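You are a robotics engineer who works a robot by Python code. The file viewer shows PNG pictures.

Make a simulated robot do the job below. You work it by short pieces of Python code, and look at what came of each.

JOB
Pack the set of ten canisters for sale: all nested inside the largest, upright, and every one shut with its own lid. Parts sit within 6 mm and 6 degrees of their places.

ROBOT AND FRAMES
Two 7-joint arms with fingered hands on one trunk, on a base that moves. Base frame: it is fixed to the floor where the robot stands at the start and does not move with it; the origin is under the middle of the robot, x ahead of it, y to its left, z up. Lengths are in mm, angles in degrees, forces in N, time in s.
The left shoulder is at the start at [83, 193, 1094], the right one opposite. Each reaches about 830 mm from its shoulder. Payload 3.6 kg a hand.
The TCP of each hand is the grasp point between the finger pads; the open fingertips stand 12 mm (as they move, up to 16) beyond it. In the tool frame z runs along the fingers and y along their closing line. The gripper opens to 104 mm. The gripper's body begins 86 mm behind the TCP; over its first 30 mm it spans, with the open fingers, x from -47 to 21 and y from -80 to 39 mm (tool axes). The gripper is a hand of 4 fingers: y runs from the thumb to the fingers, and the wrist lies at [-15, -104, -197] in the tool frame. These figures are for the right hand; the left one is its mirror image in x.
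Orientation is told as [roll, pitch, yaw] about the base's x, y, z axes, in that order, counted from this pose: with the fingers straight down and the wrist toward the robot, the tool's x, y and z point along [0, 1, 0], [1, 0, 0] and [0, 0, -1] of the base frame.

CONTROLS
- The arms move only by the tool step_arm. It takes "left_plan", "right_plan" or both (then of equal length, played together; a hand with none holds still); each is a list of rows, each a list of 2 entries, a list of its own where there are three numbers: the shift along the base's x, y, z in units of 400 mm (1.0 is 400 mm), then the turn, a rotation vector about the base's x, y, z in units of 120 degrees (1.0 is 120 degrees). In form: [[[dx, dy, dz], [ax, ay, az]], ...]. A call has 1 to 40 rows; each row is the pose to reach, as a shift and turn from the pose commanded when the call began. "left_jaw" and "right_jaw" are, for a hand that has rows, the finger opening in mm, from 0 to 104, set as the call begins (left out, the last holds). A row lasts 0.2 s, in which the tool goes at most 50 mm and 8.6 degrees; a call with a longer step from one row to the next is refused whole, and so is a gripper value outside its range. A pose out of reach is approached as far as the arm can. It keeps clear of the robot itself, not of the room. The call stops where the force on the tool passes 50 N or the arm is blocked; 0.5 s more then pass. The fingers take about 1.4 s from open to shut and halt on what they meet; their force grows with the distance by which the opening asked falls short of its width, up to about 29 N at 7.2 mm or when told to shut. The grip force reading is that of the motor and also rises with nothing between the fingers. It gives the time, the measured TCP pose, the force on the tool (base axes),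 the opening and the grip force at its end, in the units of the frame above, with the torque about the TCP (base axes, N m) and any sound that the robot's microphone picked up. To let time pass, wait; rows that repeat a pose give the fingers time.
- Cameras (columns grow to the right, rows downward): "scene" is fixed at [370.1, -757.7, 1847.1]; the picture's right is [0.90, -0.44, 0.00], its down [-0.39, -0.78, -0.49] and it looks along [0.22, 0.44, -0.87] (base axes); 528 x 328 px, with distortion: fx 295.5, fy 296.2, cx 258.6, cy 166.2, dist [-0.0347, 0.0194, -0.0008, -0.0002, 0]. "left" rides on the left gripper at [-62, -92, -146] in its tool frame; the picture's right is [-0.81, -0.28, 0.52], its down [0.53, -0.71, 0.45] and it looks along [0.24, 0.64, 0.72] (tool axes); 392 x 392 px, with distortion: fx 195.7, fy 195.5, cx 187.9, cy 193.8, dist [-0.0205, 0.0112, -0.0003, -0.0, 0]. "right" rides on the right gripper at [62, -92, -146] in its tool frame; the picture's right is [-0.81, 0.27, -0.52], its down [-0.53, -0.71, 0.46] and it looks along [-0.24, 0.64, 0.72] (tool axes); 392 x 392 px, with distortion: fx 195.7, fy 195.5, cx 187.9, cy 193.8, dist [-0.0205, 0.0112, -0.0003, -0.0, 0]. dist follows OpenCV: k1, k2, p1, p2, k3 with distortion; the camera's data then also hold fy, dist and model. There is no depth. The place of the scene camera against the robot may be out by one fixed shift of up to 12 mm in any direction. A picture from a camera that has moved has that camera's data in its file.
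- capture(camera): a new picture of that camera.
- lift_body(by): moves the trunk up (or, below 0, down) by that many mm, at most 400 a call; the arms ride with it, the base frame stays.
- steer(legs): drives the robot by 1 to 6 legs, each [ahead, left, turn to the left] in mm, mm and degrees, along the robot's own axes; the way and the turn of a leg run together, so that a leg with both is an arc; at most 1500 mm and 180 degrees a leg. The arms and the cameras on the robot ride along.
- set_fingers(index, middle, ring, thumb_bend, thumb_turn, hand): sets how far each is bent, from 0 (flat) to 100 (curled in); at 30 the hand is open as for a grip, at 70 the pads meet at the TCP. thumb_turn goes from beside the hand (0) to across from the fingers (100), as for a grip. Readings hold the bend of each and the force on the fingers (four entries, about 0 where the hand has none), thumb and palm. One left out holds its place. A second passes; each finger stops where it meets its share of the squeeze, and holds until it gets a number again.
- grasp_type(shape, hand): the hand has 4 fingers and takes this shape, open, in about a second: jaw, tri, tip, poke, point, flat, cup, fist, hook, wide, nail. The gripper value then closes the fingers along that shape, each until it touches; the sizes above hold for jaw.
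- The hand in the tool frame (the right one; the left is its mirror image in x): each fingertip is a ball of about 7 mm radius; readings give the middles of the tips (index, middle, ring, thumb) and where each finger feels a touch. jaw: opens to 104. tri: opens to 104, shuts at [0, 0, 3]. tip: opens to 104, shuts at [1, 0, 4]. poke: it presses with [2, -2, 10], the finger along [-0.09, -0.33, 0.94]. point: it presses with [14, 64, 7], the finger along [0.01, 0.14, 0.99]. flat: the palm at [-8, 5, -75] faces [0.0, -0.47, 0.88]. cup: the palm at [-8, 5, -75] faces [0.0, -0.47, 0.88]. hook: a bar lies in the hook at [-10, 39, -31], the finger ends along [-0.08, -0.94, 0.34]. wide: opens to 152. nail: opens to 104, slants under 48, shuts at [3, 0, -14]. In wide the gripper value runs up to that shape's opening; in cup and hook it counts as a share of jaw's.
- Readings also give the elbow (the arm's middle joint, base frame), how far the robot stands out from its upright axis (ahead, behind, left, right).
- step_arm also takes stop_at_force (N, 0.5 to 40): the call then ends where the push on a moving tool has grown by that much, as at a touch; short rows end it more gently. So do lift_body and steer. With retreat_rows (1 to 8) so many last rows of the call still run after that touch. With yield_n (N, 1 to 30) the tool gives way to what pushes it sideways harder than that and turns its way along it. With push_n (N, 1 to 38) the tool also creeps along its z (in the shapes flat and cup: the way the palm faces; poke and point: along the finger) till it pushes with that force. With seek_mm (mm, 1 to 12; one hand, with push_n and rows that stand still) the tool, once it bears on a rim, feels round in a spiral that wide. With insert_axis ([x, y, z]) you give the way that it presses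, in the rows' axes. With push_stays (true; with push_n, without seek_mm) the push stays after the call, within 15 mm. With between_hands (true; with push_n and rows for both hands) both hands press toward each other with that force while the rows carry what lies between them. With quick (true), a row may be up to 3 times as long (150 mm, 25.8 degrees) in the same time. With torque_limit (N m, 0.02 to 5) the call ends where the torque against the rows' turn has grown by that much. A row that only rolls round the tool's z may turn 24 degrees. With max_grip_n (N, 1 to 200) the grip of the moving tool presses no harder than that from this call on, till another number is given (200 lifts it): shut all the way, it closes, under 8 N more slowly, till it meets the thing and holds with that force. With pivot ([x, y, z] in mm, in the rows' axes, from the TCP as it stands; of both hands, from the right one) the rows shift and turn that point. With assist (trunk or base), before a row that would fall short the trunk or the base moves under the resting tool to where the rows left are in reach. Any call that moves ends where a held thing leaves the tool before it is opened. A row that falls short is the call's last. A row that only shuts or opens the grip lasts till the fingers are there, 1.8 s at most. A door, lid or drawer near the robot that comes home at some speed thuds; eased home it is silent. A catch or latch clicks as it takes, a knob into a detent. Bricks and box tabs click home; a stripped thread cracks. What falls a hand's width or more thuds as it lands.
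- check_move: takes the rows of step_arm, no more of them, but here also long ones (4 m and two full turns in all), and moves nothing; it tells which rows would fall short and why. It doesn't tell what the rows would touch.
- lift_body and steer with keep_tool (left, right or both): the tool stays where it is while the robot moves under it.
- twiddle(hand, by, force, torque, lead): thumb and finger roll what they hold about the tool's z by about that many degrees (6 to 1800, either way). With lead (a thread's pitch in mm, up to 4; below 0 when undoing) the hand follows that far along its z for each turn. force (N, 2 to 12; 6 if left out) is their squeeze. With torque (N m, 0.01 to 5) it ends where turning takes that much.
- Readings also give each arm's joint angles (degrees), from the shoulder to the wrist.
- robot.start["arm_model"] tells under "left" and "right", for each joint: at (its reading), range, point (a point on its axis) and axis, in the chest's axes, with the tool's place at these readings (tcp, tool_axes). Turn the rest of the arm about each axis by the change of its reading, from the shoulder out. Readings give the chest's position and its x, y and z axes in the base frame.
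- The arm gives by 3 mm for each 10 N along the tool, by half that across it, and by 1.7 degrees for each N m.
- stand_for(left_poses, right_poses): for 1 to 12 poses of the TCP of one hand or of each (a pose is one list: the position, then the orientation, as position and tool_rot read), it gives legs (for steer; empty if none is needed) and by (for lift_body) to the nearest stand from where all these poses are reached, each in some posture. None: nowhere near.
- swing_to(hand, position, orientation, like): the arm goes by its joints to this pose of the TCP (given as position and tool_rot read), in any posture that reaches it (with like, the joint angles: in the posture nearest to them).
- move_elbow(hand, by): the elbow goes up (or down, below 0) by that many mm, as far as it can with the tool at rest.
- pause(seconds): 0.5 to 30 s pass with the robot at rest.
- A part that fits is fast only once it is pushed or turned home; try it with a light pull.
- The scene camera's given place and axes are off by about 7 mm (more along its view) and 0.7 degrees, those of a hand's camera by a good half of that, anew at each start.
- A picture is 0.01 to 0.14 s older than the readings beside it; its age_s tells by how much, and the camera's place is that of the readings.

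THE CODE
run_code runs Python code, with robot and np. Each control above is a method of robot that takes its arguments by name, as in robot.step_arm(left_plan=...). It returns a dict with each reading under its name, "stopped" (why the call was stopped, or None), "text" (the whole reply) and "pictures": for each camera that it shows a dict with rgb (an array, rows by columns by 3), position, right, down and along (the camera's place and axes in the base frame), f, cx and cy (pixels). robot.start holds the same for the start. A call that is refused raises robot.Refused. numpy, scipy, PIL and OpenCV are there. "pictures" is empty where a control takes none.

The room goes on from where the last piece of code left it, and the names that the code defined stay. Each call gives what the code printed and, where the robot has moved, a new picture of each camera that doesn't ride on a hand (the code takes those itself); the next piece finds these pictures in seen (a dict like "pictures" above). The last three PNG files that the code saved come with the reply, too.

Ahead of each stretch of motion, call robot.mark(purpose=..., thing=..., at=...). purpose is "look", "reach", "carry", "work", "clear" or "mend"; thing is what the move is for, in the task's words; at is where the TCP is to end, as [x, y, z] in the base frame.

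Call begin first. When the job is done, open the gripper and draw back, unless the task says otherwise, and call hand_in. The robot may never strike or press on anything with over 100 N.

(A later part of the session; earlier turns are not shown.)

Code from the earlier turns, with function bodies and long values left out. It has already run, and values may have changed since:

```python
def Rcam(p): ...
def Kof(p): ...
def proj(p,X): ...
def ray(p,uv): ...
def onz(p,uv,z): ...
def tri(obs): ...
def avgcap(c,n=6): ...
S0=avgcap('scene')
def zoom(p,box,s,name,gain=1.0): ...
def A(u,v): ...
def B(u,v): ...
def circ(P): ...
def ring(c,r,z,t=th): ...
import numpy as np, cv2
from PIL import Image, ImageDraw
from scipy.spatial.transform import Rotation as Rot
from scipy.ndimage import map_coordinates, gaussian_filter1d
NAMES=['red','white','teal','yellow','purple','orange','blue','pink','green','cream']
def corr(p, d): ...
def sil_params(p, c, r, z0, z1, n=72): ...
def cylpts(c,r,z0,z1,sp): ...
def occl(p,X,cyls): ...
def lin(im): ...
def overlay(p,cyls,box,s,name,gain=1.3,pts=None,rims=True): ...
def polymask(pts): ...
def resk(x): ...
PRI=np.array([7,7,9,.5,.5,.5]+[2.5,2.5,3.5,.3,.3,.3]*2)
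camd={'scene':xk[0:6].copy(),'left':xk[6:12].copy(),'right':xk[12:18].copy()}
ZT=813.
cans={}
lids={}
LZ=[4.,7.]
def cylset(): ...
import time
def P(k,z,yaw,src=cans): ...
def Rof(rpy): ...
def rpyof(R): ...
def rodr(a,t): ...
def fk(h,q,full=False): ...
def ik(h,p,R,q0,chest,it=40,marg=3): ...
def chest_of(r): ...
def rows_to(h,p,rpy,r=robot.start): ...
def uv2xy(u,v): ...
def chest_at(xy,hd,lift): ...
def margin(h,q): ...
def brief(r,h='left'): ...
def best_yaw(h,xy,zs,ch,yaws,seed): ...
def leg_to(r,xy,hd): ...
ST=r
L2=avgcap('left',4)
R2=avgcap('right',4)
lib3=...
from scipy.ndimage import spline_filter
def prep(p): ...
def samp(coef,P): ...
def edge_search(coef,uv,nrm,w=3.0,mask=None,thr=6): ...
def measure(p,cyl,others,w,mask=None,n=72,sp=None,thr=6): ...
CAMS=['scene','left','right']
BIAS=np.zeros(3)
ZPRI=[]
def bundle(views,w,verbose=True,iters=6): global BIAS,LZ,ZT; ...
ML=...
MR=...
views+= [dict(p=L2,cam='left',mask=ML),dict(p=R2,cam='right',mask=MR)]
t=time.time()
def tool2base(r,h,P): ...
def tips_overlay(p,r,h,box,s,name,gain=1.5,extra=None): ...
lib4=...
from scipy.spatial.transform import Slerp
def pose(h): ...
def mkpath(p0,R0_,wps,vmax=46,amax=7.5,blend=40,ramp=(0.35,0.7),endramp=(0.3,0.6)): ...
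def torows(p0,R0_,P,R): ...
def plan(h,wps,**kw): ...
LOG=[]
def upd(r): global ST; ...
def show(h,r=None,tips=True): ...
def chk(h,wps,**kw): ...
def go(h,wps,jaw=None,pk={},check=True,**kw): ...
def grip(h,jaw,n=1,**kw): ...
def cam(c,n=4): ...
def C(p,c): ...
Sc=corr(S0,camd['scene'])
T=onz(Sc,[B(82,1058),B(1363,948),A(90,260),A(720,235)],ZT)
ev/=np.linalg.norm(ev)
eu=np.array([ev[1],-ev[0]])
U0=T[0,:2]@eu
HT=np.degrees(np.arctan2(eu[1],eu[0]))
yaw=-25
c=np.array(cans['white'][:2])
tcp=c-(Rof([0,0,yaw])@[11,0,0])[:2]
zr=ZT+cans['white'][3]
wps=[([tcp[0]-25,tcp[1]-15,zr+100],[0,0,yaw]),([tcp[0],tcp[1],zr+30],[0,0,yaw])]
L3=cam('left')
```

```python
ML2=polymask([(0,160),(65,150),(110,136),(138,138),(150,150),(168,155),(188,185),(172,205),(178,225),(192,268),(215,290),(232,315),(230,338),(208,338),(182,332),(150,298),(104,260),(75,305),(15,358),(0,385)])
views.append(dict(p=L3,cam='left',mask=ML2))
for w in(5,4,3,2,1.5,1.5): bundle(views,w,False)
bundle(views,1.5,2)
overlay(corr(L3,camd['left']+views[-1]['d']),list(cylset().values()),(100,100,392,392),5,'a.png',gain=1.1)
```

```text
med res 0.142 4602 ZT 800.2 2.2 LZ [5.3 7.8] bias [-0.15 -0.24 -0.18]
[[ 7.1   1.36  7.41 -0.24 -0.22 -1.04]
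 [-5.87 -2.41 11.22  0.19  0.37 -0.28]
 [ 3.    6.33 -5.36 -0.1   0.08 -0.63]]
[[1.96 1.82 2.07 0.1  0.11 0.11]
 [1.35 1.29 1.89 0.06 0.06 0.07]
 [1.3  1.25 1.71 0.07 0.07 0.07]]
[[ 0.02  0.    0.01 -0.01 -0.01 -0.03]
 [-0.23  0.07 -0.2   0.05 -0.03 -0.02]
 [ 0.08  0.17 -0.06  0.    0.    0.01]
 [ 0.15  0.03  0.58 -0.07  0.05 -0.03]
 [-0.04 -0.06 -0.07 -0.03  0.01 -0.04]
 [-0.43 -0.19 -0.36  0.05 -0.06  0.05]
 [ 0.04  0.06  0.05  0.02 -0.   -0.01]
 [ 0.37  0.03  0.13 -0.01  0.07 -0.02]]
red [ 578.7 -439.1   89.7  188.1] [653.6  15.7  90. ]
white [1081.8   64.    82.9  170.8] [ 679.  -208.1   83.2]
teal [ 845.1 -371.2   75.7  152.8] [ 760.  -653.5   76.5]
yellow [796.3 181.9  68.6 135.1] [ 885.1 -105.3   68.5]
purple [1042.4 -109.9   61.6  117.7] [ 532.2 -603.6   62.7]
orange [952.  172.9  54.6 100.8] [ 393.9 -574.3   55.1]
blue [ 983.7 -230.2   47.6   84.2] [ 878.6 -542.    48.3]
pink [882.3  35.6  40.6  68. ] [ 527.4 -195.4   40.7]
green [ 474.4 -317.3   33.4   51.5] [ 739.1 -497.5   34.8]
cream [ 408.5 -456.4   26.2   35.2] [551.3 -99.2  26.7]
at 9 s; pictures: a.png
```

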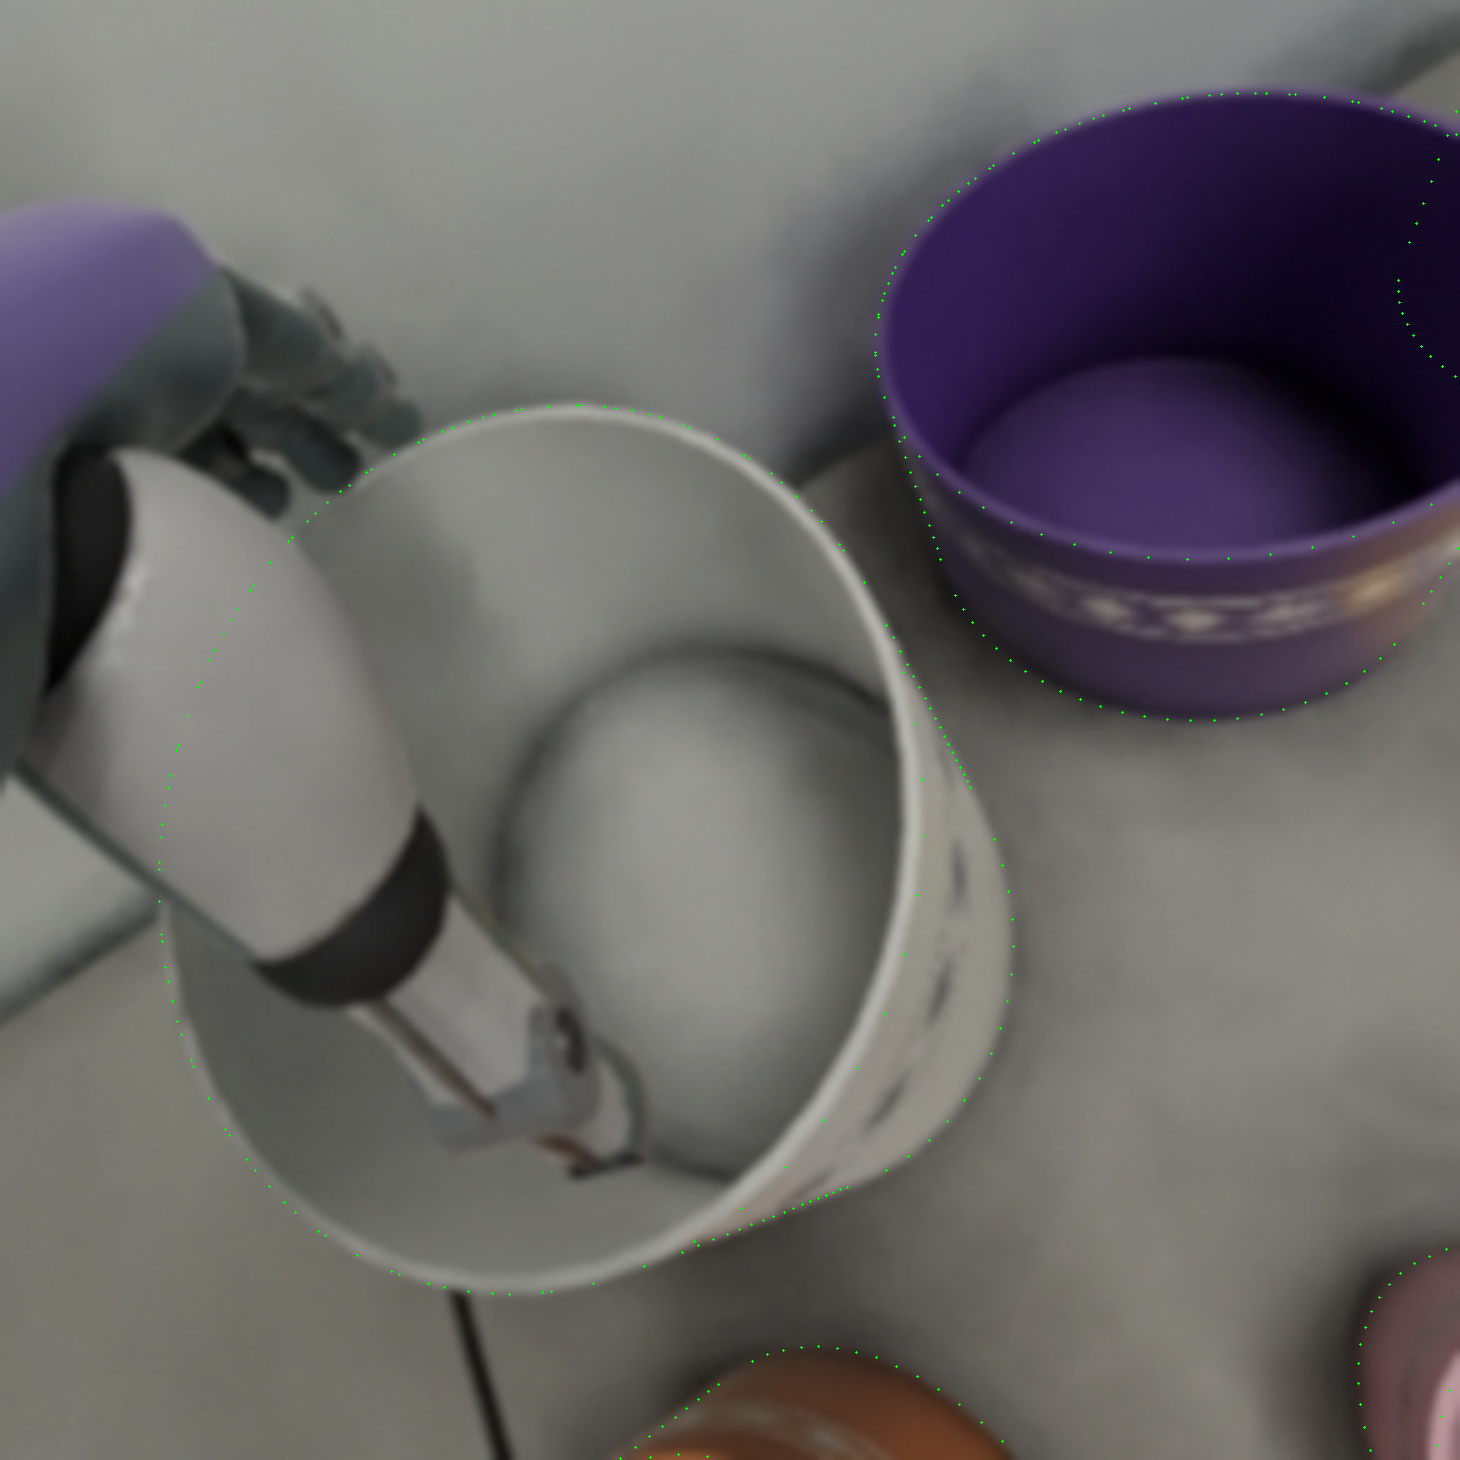

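```python
st2=[l for l in [dict(left_position=[656.0,-365.7,1231.2],left_tool_rot=[0.2,0.3,-32.3],right_position=[277.3,-591.4,1218.6],right_tool_rot=[0.2,0.0,-32.4])]][0]
def tipcon(p,h,P,uv,sig):
    X=tool2base(st2,h,P); ci=CAMS.index(h)
    pp={k:v for k,v in p.items() if k not in('rgb','f32','coef')}
    return [ (lambda x,j=j: (proj(corr(pp,x[6*ci:6*ci+6]),X)[0][j]-uv[j])/sig) for j in(0,1)]
zl=lambda u,v:np.array([130+(u+.5)/7-.5,150+(v+.5)/7-.5]); zr_=lambda u,v:np.array([130+(u+.5)/7-.5,140+(v+.5)/7-.5])
ZPRI[:]=tipcon(L2,'left',[-5.8,58,2.8],zl(354,268),1.0)+tipcon(L2,'left',[11.7,59.9,4.4],zl(268,323),1.0)+tipcon(R2,'right',[5.8,58.2,3.0],zr_(457,281),1.0)+tipcon(R2,'right',[-11,58.4,3.8],zr_(538,339),1.0)
for w in(1.5,1.5): bundle(views,w,False)
bundle(views,1.5,1)
x=np.r_[camd['scene'],camd['left'],camd['right']]; print([round(f(x),2) for f in ZPRI])
tips_overlay(L2,dict(st2,left_fingertips=[[-5.8,58.0,2.8],[11.7,59.9,4.4],[28.6,59.9,1.0],[-0.3,-58.8,1.7]]),'left',(130,150,250,340),7,'a.png')
tips_overlay(R2,dict(st2,right_fingertips=[[5.8,58.2,3.0],[-11.0,58.4,3.8],[-28.3,58.9,0.3],[-0.2,-59.5,2.5]]),'right',(130,140,250,330),7,'b.png')
```

```text
med res 0.142 4598 ZT 799.1 1.4 LZ [5.1 7.7] bias [-0.15 -0.25 -0.18]
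[[ 6.91  2.86  8.38 -0.24 -0.18 -1.  ]
 [-4.48 -2.86 12.25  0.21  0.4  -0.24]
 [ 2.73  7.51 -3.88 -0.11  0.11 -0.58]]
[[1.93 1.51 1.35 0.1  0.11 0.1 ]
 [0.62 0.58 1.44 0.06 0.06 0.06]
 [0.66 0.64 1.21 0.07 0.07 0.06]]
red [ 578.5 -440.1   89.8  187.9] [654.   14.4  90. ]
white [1082.    62.4   82.9  170.7] [ 679.2 -209.3   83.2]
teal [ 845.  -372.5   75.7  152.7] [ 759.8 -654.6   76.4]
yellow [796.7 180.5  68.6 135. ] [ 885.3 -106.6   68.5]
purple [1042.5 -111.4   61.6  117.7] [ 532.  -604.5   62.7]
orange [952.4 171.4  54.6 100.8] [ 393.8 -575.1   55.1]
blue [ 983.7 -231.7   47.6   84.2] [ 878.4 -543.2   48.3]
pink [882.5  34.1  40.6  67.9] [ 527.6 -196.5   40.7]
green [ 474.5 -318.2   33.4   51.4] [ 739.  -498.7   34.9]
cream [ 407.9 -457.6   26.3   35.1] [ 551.6 -100.3   26.7]
[np.float64(0.34), np.float64(-0.6), np.float64(-0.06), np.float64(-0.29), np.float64(-0.01), np.float64(0.47), np.float64(-0.41), np.float64(0.5)]
at 9 s; pictures: a.png, b.png
```

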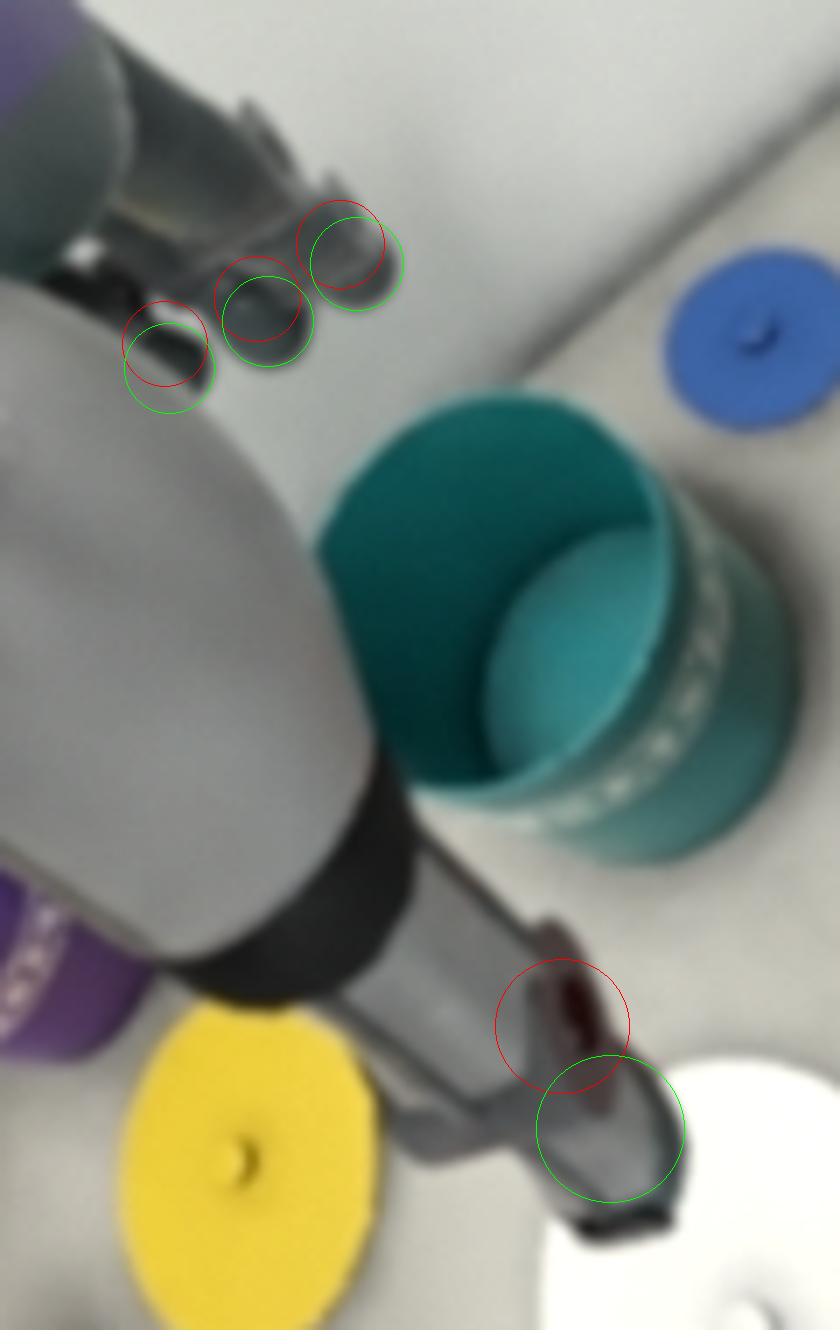

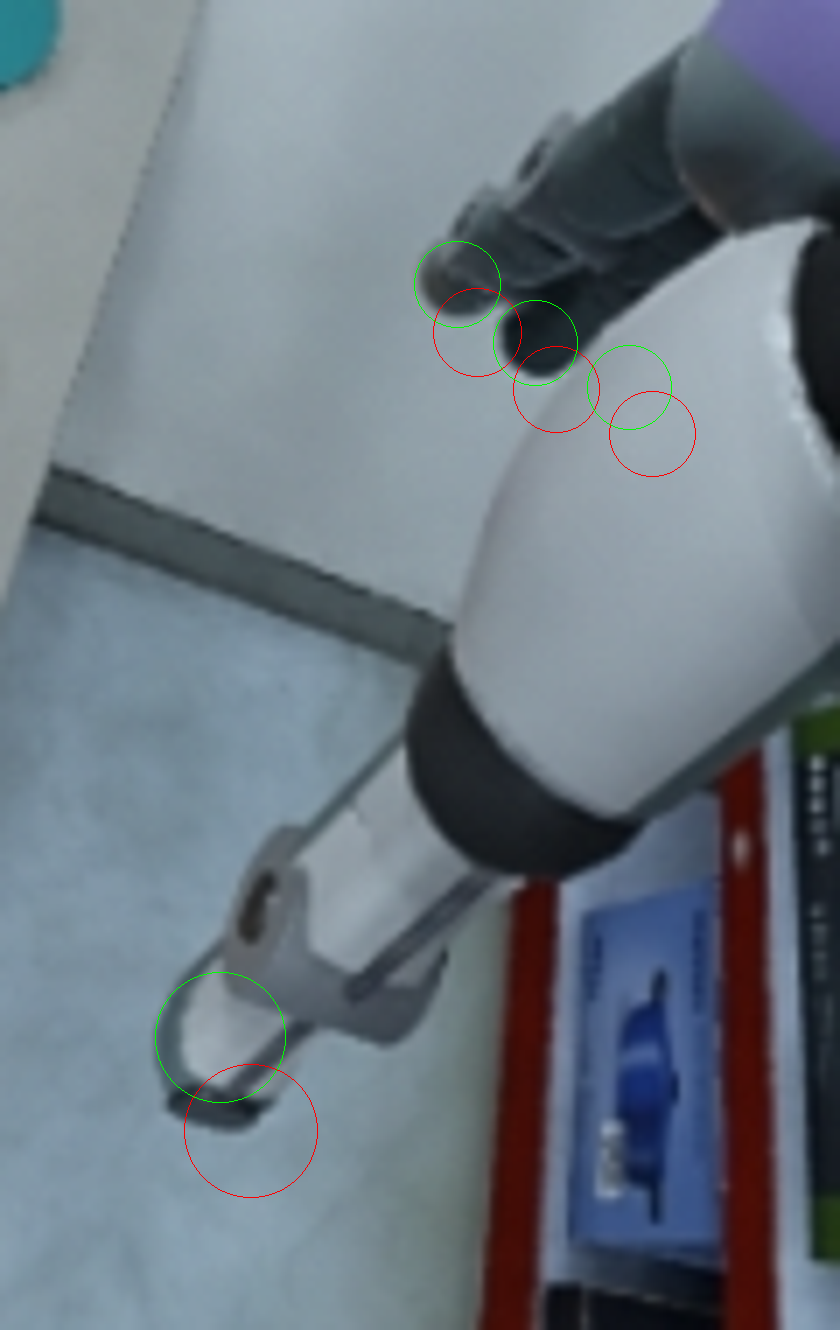

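```python
yaw=-25
c=np.array(cans['white'][:2]); tcp=c-(Rof([0,0,yaw])@[11,1.5,0])[:2]
zr=ZT+cans['white'][3]
r=go('left',[([tcp[0],tcp[1],zr+18],[0,0,yaw],10),([tcp[0],tcp[1],zr-28],[0,0,yaw])],jaw=102,pk=dict(vmax=20))
r=grip('left',126)
print(r['text'])
L4=cam('left')
overlay(C(L4,'left'),list(cylset().values()),(80,100,372,392),5,'a.png',gain=1.1)
```

```text
t 10.6 stop: None | left [1075.4, 52.8, 940.5] [-0.1, -0.4, -24.7] F [-0.3, 0.7, -0.1] T [-0.01, -0.04, -0.03] w 99.3 gf 0.2 ff [0.0, 0.1, 0.0, 0.0, 0.1, 0.1]
   tips [[-5.9, 58.5, 3.0], [10.6, 56.9, 4.2], [25.9, 58.9, 0.0], [0.2, -58.8, 1.3]] bend [32.0, 31.0, 31.0, 34.0, 97.0] q [98.1, 60.3, -69.7, 47.0, 85.8, -50.8, -9.1] elbow [702.6, 171.2, 1154.8]
   extra {"left joints allow a turn about the tool's z of": [10.0, -80.0]}
t 11.7 stop: None | left [1075.4, 53.3, 940.9] [0.0, -0.3, -24.8] F [-0.3, -0.3, -0.7] T [-0.01, -0.05, -0.01] w 125.4 gf 0.0 ff [0.0, 1.8, 0.0, 0.0, 1.6, 0.0]
   tips [[-5.8, 69.5, -3.6], [10.4, 67.9, -2.7], [28.4, 70.8, -6.1], [-0.1, -69.2, -4.7]] bend [25.0, 25.0, 23.0, 0.0, 100.0] q [98.2, 60.4, -69.7, 47.0, 85.8, -50.9, -9.1] elbow [706.8, 172.1, 1154.1]
   extra {'left_mean force': [-0.19, 0.27, -0.09], 'left_touch': [None, [9.2, 82.4, -18.2], None, [-4.1, -76.7, 0.1]], 'right_mean force': [-0.09, -0.14, -0.02], "left joints allow a turn about the tool's z of": [10.0, -80.0]}
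time: 11.7
left_position: [1075.4, 53.3, 940.9]
left_tool_rot: [0.0, -0.3, -24.8]
left_force: [-0.3, -0.3, -0.7]
left_mean force: [-0.19, 0.27, -0.09]
left_torque: [-0.01, -0.05, -0.01]
left_width: 125.4
left_grasp_force: 0.0
left_shape: wide
left_bend: [25.0, 25.0, 23.0, 0.0, 100.0]
left_finger forces: [0.0, 1.8, 0.0, 0.0, 1.6, 0.0]
left_fingertips: [[-5.8, 69.5, -3.6], [10.4, 67.9, -2.7], [28.4, 70.8, -6.1], [-0.1, -69.2, -4.7]]
left_touch: [-, [9.2, 82.4, -18.2], -, [-4.1, -76.7, 0.1]]
left_joint angles: [98.2, 60.4, -69.7, 47.0, 85.8, -50.9, -9.1]
left_elbow: [706.8, 172.1, 1154.1]
right_position: [277.1, -591.0, 1218.9]
right_tool_rot: [0.2, 0.0, -32.4]
right_force: [0.3, -0.1, -0.1]
right_mean force: [-0.09, -0.14, -0.02]
right_torque: [-0.03, 0.0, 0.02]
right_width: 103.3
right_grasp_force: 0.0
right_shape: jaw
right_bend: [30.0, 30.0, 30.0, 30.0, 97.0]
right_finger forces: [0.1, 0.1, 0.1, 0.0, 0.0, 0.1]
right_fingertips: [[5.8, 58.2, 3.0], [-11.0, 58.4, 3.8], [-28.3, 58.9, 0.3], [-0.2, -59.5, 2.5]]
right_joint angles: [4.6, 78.5, 83.9, 120.9, 98.3, -114.8, 21.6]
right_elbow: [37.2, -537.9, 1164.0]
left joints allow a turn about the tool's z of: [10.0, -80.0]
trunk travel left (down, up): [-426.0, 110.0]
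robot x, y, heading: [260.9, -86.7, -32.5]
stands out: [697.0, 260.0, 605.0, 565.0]
chest position: [302.0, -106.9, 1205.6]
chest axes: [[0.7618, -0.4825, -0.4323], [0.535, 0.8448, 0.0], [0.3653, -0.2313, 0.9017]]
at 12 s; pictures: scene, a.png
```

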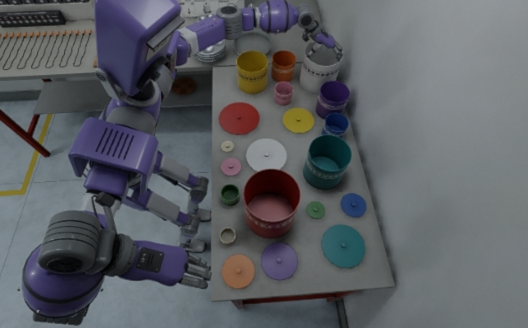

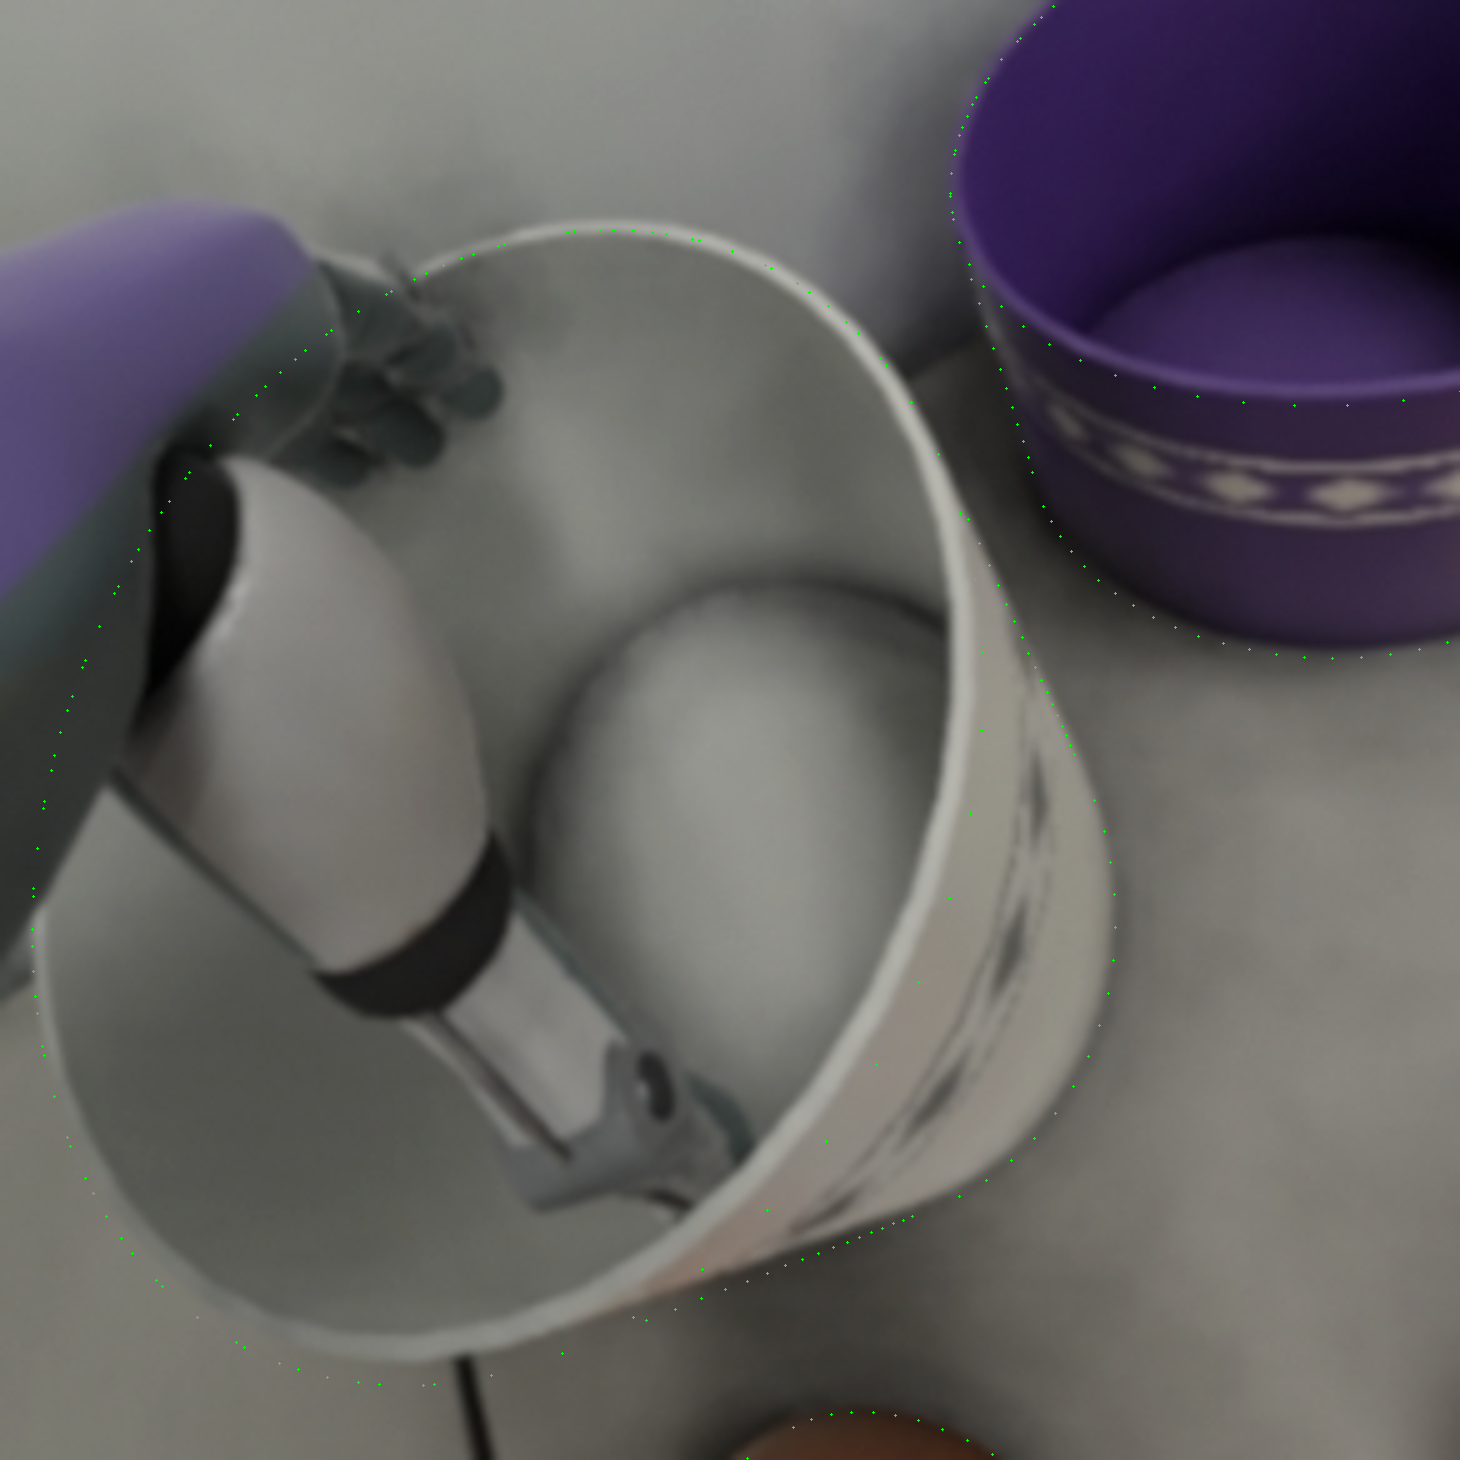

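```python
r=grip('left',140)
```

```text
t 13.1 stop: None | left [1075.4, 52.9, 941.0] [0.0, -0.4, -24.7] F [-0.1, 0.2, 1.6] T [0.03, -0.02, -0.03] w 133.3 gf 6.5 ff [0.0, 0.5, 0.6, 0.1, 0.7, 0.0]
   tips [[-6.4, 72.0, -5.6], [11.4, 73.2, -6.1], [28.1, 75.7, -10.9], [0.6, -64.5, -2.7]] bend [23.0, 23.0, 18.0, 4.0, 100.0] q [98.2, 60.3, -69.7, 47.0, 85.8, -50.8, -9.1] elbow [706.8, 172.1, 1154.1]
   extra {'left_mean force': [0.12, 0.11, -0.99], 'left_touch': [None, [9.7, 86.2, -21.9], [31.9, 83.3, -13.0], [-3.7, -73.0, 1.8]], 'right_mean force': [0.04, -0.13, 0.23], "left joints allow a turn about the tool's z of": [10.0, -80.0]}
at 13 s; pictures: scene
```

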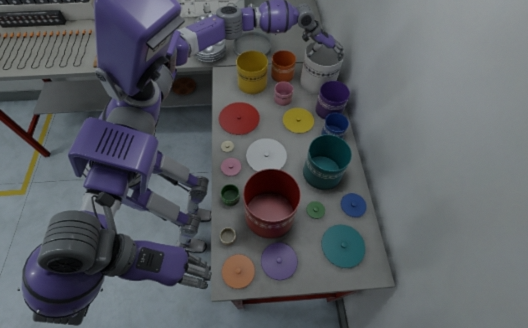

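```python
r=grip('left',152,n=3)
L5=cam('left')
zoom(L5,(80,100,372,392),4,'a.png',1.2)
```

```text
t 15.0 stop: None | left [1075.8, 52.3, 939.6] [0.0, -0.3, -24.7] F [1.1, 0.4, -2.6] T [0.0, 0.03, 0.01] w 147.8 gf 0.1 ff [8.7, 24.2, 13.5, 0.0, 45.9, 0.1]
   tips [[-6.0, 78.8, -12.5], [10.3, 78.0, -10.8], [26.8, 79.8, -14.5], [4.1, -62.5, -2.0]] bend [16.0, 19.0, 15.0, 22.0, 100.0] q [98.1, 60.3, -69.7, 47.0, 85.9, -50.8, -9.1] elbow [703.2, 170.8, 1152.8]
   extra {'left_mean force': [0.0, 0.03, -1.79], 'left_touch': [[-9.7, 86.9, -8.8], [11.0, 89.1, -28.7], [30.8, 87.6, -16.8], [0.0, -71.0, -1.2]], 'right_mean force': [-0.11, -0.06, -0.07], "left joints allow a turn about the tool's z of": [10.0, -80.0]}
at 15 s; pictures: scene, a.png
```

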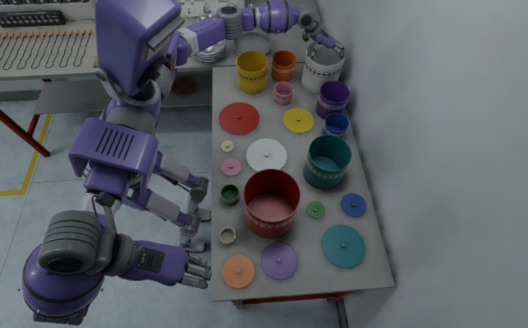

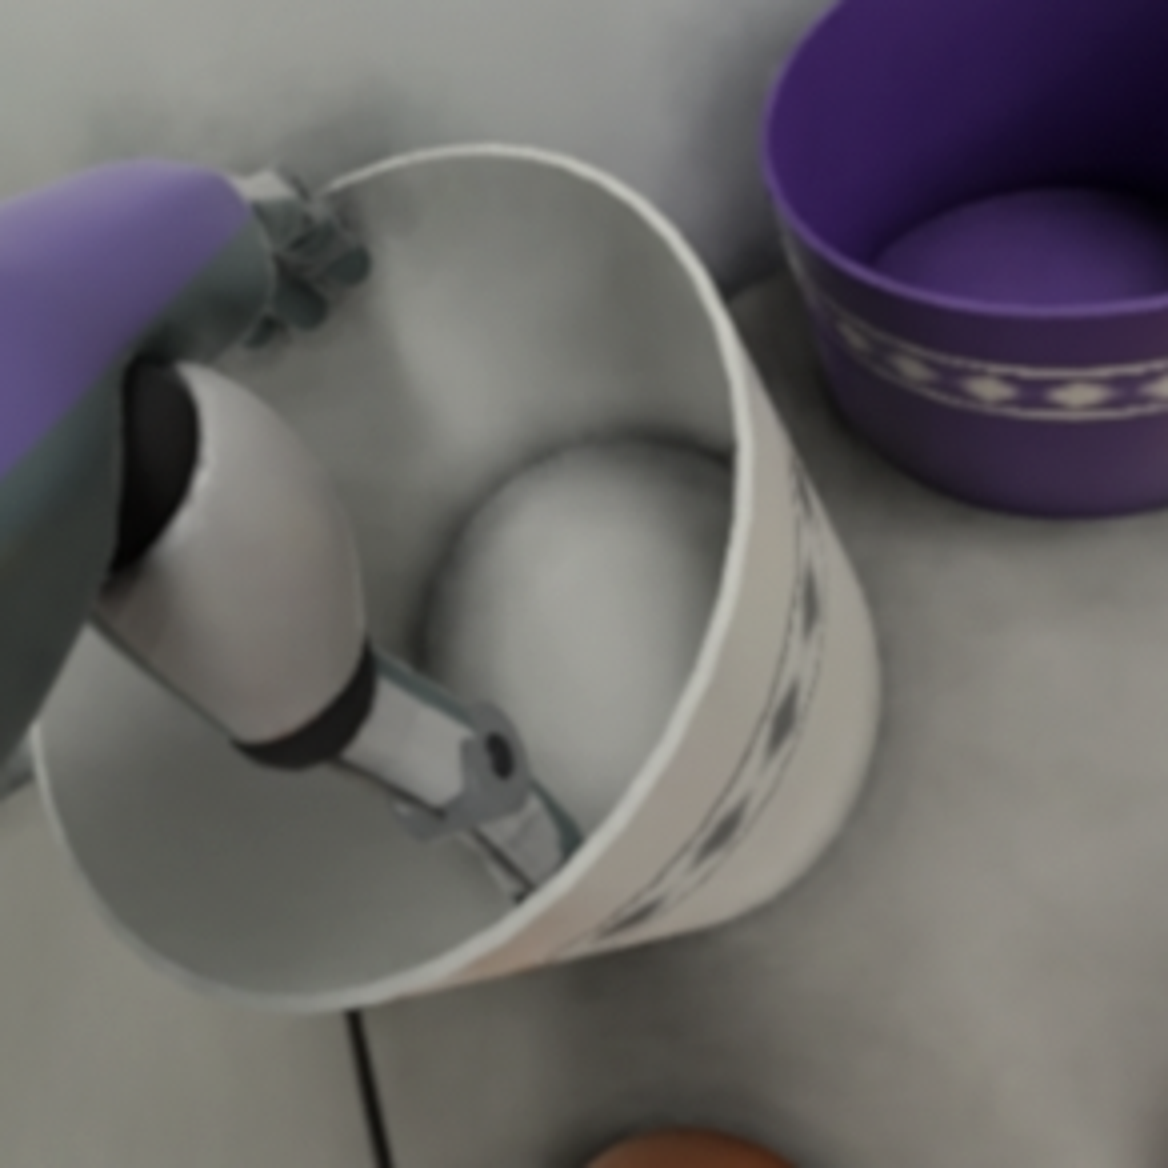

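```python
lib5=r'''
def camin(p,c,Rc):
    # camera seen from a frame with origin c and axes Rc
    q=dict(p); q['position']=Rc.T@(p['position']-c)
    for k in('right','down','along'): q[k]=Rc.T@p[k]
    return q
def tiltR(a): return Rot.from_rotvec([a[0],a[1],0],degrees=True).as_matrix()
def ridge_search(coef,uv,nrm,w,mask=None,thr=2.0,sig=0.8):
    s=np.arange(-w-3,w+3.01,0.2); H,W=coef.shape[1:]; tg=np.c_[-nrm[:,1],nrm[:,0]]; prof=0
    for o in(-1,0,1): prof=prof+samp(coef,uv[:,None,:]+nrm[:,None,:]*s[None,:,None]+o*tg[:,None,:]).mean(-1)/3
    pr=gaussian_filter1d(prof,1.5,axis=1,mode='nearest'); k=11
    m=np.zeros_like(pr); m[:,k:-k]=np.minimum(pr[:,k:-k]-pr[:,:-2*k],pr[:,k:-k]-pr[:,2*k:])
    m2=m*np.exp(-0.5*(s/(1.3*w))**2)[None]*(np.abs(s)<=w+0.2)[None]; j=m2.argmax(1); i=np.arange(len(uv)); st=m[i,j]
    g=-gaussian_filter1d(prof,sig/0.2,axis=1,order=2,mode='nearest')
    for _ in range(4):
        j=np.clip(j,2,len(s)-3); j=j+(g[i,j+1]>g[i,j]).astype(int)-(g[i,j-1]>g[i,j]).astype(int)
    off=s[j]
    ok=(st>thr)&(np.abs(off)<w)&(uv[:,0]>4)&(uv[:,0]<W-5)&(uv[:,1]>4)&(uv[:,1]<H-5)
    if mask is not None: ok&=~mask[np.clip(uv[:,1].round().astype(int),0,H-1),np.clip(uv[:,0].round().astype(int),0,W-1)]
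    return uv+nrm*off[:,None],ok,st
def infront(p,X):
    Y=(X-p['position'])@Rcam(p).T; return (Y[:,2]>20)&(np.abs(Y[:,0])<1.2*Y[:,2])&(np.abs(Y[:,1])<1.2*Y[:,2])
def fit_obj(vs,R,H,x0,ws=(6,4,3,2,1.5),ridge=True,sil=True,prior=(15,15,15,4,4),wall=3.0,verbose=True,filt=None,xp=None):
    """vs: list of (corrected picture, mask, occluders, bias); x: top centre xyz, tilt about x,y. The body hangs H below."""
    x=np.array(x0,float); xp=np.array(x0 if xp is None else xp,float); prior=np.array(prior,float)
    for w in ws:
        obs=[]
        for vi,(p,mask,occ,bias) in enumerate(vs):
            Rc=tiltR(x[3:]); q=camin(p,x[:3],Rc)
            if sil:
                m=measure(q,(np.zeros(2),R,-H,0),[],w,mask,n=90,thr=3)
                if m is not None:
                    sp,e,nrm,st=m; Xl=cylpts(np.zeros(2),R,-H,0,sp); ok=~occl(p,Xl@Rc.T+x[:3],occ)
                    if filt: ok&=filt(vi,'sil',Xl,e)
                    if ok.any(): obs.append((p,Xl[ok],e[ok],nrm[ok],bias,vi))
            if ridge and p['f']<250:
                t=np.linspace(0,2*np.pi,90,endpoint=False); Xl=ring(np.zeros(2),R-wall/2,0,t); f=infront(q,Xl); Xl=Xl[f];t=t[f]
                if len(t):
                    uv=proj(q,Xl); tg=proj(q,Xl+0.3*np.c_[-np.sin(t),np.cos(t),0*t])-uv; tg/=np.linalg.norm(tg,axis=1,keepdims=True); nrm=np.c_[tg[:,1],-tg[:,0]]
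                    e,ok,st=ridge_search(p['coef'],uv,nrm,w,mask); ok&=~occl(p,Xl@Rc.T+x[:3],occ)
                    if filt: ok&=filt(vi,'ridge',Xl,e)
                    if ok.any(): obs.append((p,Xl[ok],e[ok],nrm[ok],0,vi))
        def raw(x):
            Rc=tiltR(x[3:]); return np.concatenate([((proj(p,Xl@Rc.T+x[:3])-e)*nrm).sum(1)+b for p,Xl,e,nrm,b,vi in obs])
        for it in range(6):
            r=raw(x); J=np.stack([(raw(x+np.eye(5)[j]*0.01)-r)/0.01 for j in range(5)],1)
            wt=2/(1+(r/max(0.35,0.2*w))**2)
            Hh=J.T@(J*wt[:,None])+np.diag(1/prior**2); x=x-np.linalg.solve(Hh,J.T@(wt*r)+(x-xp)/prior**2)
    r=raw(x); bot=x[:3]+tiltR(x[3:])@[0,0,-H]
    if verbose: print('top',x[:3].round(1),'tilt',x[3:].round(2),'bottom',bot.round(1),'n',len(r),'med',np.median(np.abs(r)).round(2),'sd',np.sqrt(np.diag(np.linalg.inv(Hh))).round(2))
    fit_obj.pts={vi:np.concatenate([o[2] for o in obs if o[5]==vi]) for vi in set(o[5] for o in obs)}
    return x,bot
def draw(p,objs,box,s,name,gain=1.2,pts=None):
    im=Image.fromarray(np.clip(p['rgb'].astype(float)*gain,0,255).astype(np.uint8)).crop(box).resize(((box[2]-box[0])*s,(box[3]-box[1])*s),Image.BICUBIC); d=ImageDraw.Draw(im)
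    def put(uv,col,r=1):
        for u,v in uv:
            x=(u+.5-box[0])*s-.5;y=(v+.5-box[1])*s-.5
            if abs(x)<1e4 and abs(y)<1e4: d.ellipse([x-r,y-r,x+r,y+r],fill=col)
    if pts is not None: put(pts,(255,0,255),2)
    for (x,R,H) in objs:
        q=camin(p,np.array(x[:3]),tiltR(x[3:])); sp=sil_params(q,np.zeros(2),R,-H,0,90); X=np.r_[cylpts(np.zeros(2),R,-H,0,sp),ring(np.zeros(2),R,0)[::2]]; X=X[infront(q,X)]
        if len(X): put(proj(q,X),(0,255,0))
    im.save(name)
def handmask(r,h,p,extra=0):
    # body of the hand plus capsules along fingers and thumb
    m=np.zeros((392,392),np.uint8)
    body=[(0,160),(65,150),(110,136),(138,138),(152,152),(152,178),(135,195),(112,200),(108,255),(75,305),(15,358),(0,385)] if h=='left' else [(222,150),(240,128),(300,138),(340,140),(392,140),(392,392),(355,392),(325,295),(275,260),(255,225),(250,180),(225,172)]
    cv2.fillPoly(m,[np.array(body,np.int32)],1); sx=1 if h=='right' else -1
    T=np.array(r[h+'_fingertips'])
    def cap(a,b,ra,rb):
        for f in np.linspace(0,1,14):
            X=tool2base(r,h,np.array(a)*(1-f)+np.array(b)*f)[0]; v=X-p['position']; u=proj(p,X)[0]; z=v@p['along']
            cv2.circle(m,(int(round(u[0])),int(round(u[1]))),int((ra*(1-f)+rb*f+extra)*p['f']/z+1),1,-1)
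    for i,kx in enumerate((10,-12,-34)):
        k=np.array([sx*kx,26,-72.]); mid=(k+T[i])/2; d=T[i]-k; n=np.array([0,d[2],-d[1]]); n/=np.linalg.norm(n)
        cap(k,mid+n*12,13,15); cap(mid+n*12,T[i],15,10); cap(k,T[i],12,9)
    b=np.array([sx*3,-25,-90.]); cap(b,(b+T[3])/2+[0,-3,0],20,18); cap((b+T[3])/2,T[3],18,12)
    return m>0
'''
open('lib5.py','w').write(lib5); exec(lib5)
RAD={k:90-7*i for i,k in enumerate(NAMES)}
robot.mark(purpose='carry',thing='white canister',at=[575,-440,944])
p,R=pose('left')
r=go('left',[(p+[0,0,30],None)],pk=dict(vmax=15))
L6=cam('left'); S6=cam('scene')
m=handmask(ST,'left',C(L6,'left'))
x0=np.r_[tool2base(ST,'left',[10,8,-30])[0],0,0]
x,bot=fit_obj([(C(L6,'left'),m,[],-0.2)],83,171,x0)
draw(C(L6,'left'),[(x,83,171)],(60,100,352,392),4,'a.png',pts=fit_obj.pts[0])
im=L6['rgb'].copy(); im[m]=im[m]//2+np.array([60,0,0],np.uint8); Image.fromarray(im).resize((784,784)).save('b.png')
print(robot.pause(seconds=0.5)['text'][:300] if False else '')
```

```text
t 16.8 stop: None | left [1075.0, 52.8, 970.0] [0.0, -0.3, -24.7] F [0.4, 0.0, -2.5] T [-0.01, 0.03, 0.0] w 148.7 gf 0.1 ff [7.4, 25.5, 16.4, 0.1, 48.5, 0.1]
   tips [[-6.3, 83.7, -14.8], [11.6, 82.7, -12.7], [26.5, 83.4, -16.8], [-0.9, -58.6, -0.1]] bend [13.0, 16.0, 13.0, 32.0, 100.0] q [101.2, 61.3, -69.0, 48.9, 84.0, -54.6, -7.7] elbow [705.2, 172.1, 1162.7]
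   extra {'left_touch': [[-10.8, 91.0, -10.8], [11.6, 92.2, -30.3], [31.2, 89.1, -20.7], [-4.3, -67.4, 2.0]], "left joints allow a turn about the tool's z of": [20.0, -90.0]}
top [1089.6   57.6 1002.2] tilt [-1.3  -0.94] bottom [1092.4   53.7  831.3] n 128 med 0.15 sd [0.09 0.12 0.15 0.11 0.06]
at 17 s; pictures: scene, a.png, b.png
```

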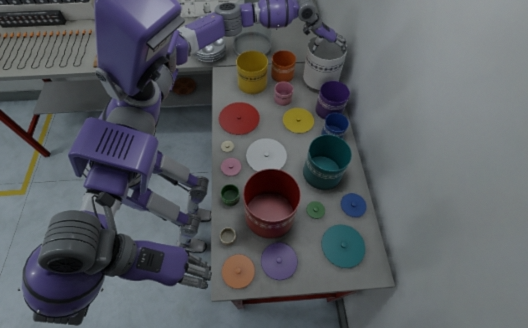

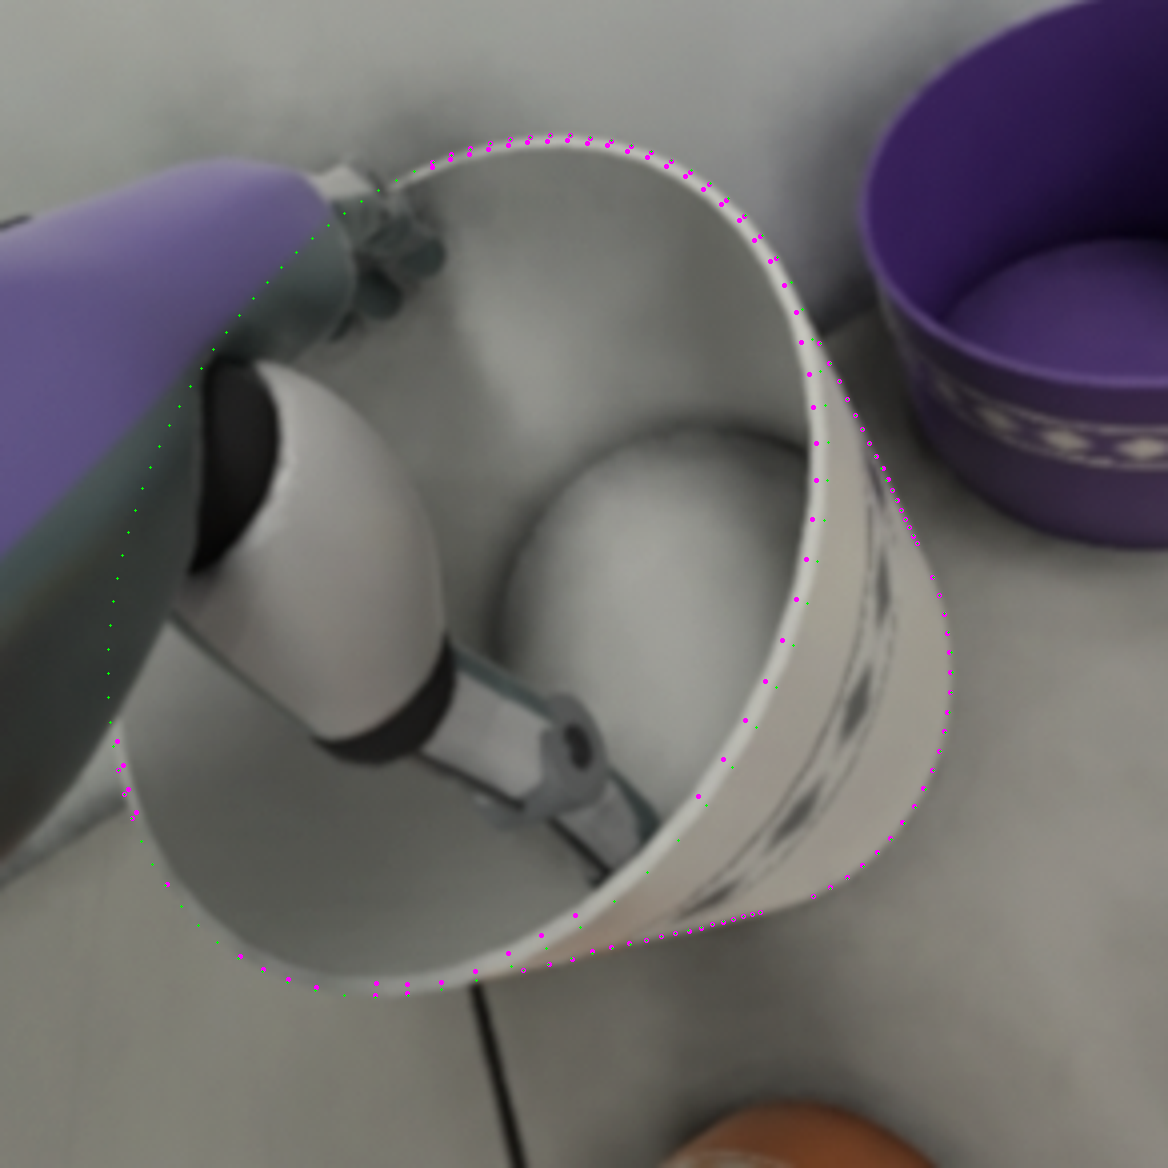

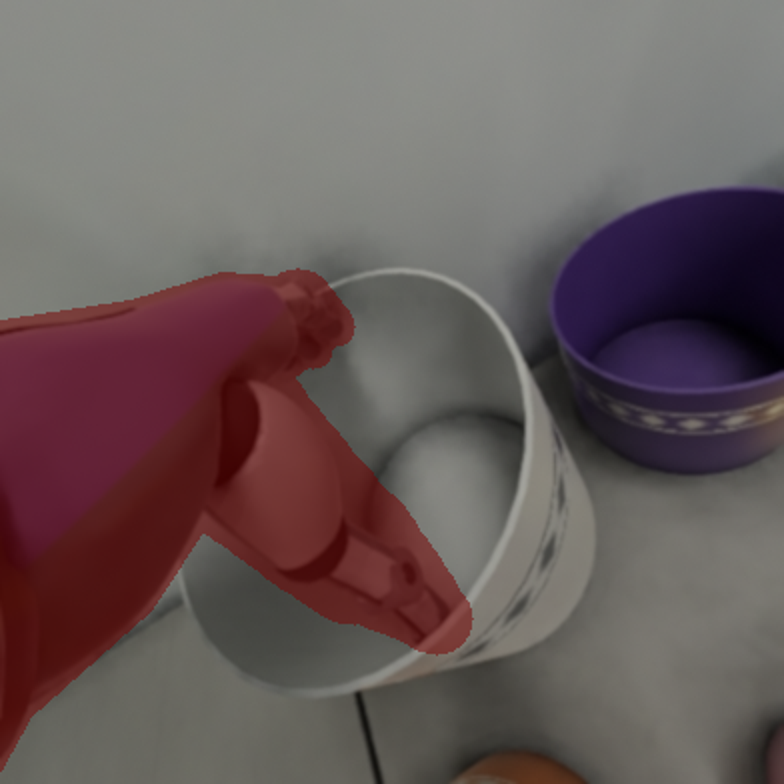

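```python
def relpose(h,x):
    p,R=pose(h); return R.T@(x[:3]-p),R.T@tiltR(x[3:])@[0,0,1.]
def hand_for(rel,top,yaw):
    # hand pose that puts the held part's top centre at top, axis upright
    c,a=rel; R=Rof([0,0,yaw]); v=R@a; ax=np.cross(v,[0,0,1.]); s=np.linalg.norm(ax)
    if s>1e-9: R=Rot.from_rotvec(ax/s*np.arctan2(s,v[2])).as_matrix()@R
    return np.array(top)-R@c,R
def obj_now(h,rel):
    p,R=pose(h); a=R@rel[1]; return np.r_[p+R@rel[0],np.degrees(np.arctan2(-a[1],a[2])),np.degrees(np.arctan2(a[0],a[2]))]
rel=relpose('left',x); print(rel,obj_now('left',rel))
RC=np.array(cans['red'][:2]); ZR=ZT+cans['red'][3]
pt,Rt=hand_for(rel,[RC[0],RC[1],ZR+18+171],-80)
p,R=pose('left')
r=go('left',[([p[0]-6,p[1]+2,pt[2]+8],[0,0,-27],70),(pt+[25,25,10],Rt,25),(pt,Rt)],pk=dict(vmax=42))
L7=cam('left'); S7=cam('scene'); R7=cam('right')
m=handmask(ST,'left',C(L7,'left'))
x,bot=fit_obj([(C(L7,'left'),m,[],-0.2)],83,171,obj_now('left',rel),ws=(4,3,2,1.5))
print(relpose('left',x))
red=np.r_[RC,ZR,0,0]
draw(C(L7,'left'),[(x,83,171),(red,90,188)],(60,100,352,392),4,'a.png',pts=fit_obj.pts[0])
draw(C(S7,'scene'),[(x,83,171),(red,90,188)],(200,100,360,260),7,'b.png')
draw(C(R7,'right'),[(x,83,171),(red,90,188)],(0,0,160,220),5,'c.png',gain=1.5)
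```

```text
(array([ 10.44847737,  11.42607744, -32.15508319]), array([ 0.01366454, -0.01915323, -0.99972318])) [ 1.08959366e+03  5.75883643e+01  1.00221447e+03 -1.29546088e+00
 -9.42584748e-01]
t 22.0 stop: None | left [566.9, -429.5, 1144.4] [0.9, 1.2, -80.2] F [0.3, 0.2, -2.4] T [0.0, 0.03, 0.01] w 148.7 gf 0.1 ff [0.1, 23.4, 24.2, 0.1, 43.5, 0.1]
   tips [[-5.5, 82.5, -14.2], [11.6, 82.7, -12.7], [27.6, 83.9, -16.9], [1.1, -57.9, -0.6]] bend [14.0, 16.0, 13.0, 32.0, 100.0] q [127.9, 11.9, -74.6, 100.9, 80.0, -79.4, 43.4] elbow [694.4, -86.9, 1263.7]
   extra {'left_touch': [None, [11.5, 92.4, -29.5], [32.5, 89.5, -19.9], [-2.9, -67.5, 2.1]], "left joints allow a turn about the tool's z of": [110.0, -120.0]}
top [ 577.9 -441.1 1175.7] tilt [0.74 0.01] bottom [ 577.9 -438.9 1004.7] n 139 med 0.14 sd [0.11 0.1  0.13 0.09 0.09]
(array([  9.37057666,  12.65857145, -31.44037286]), array([ 0.01371818, -0.00817874, -0.99987245]))
at 22 s; pictures: scene, a.png, b.png, c.png
```

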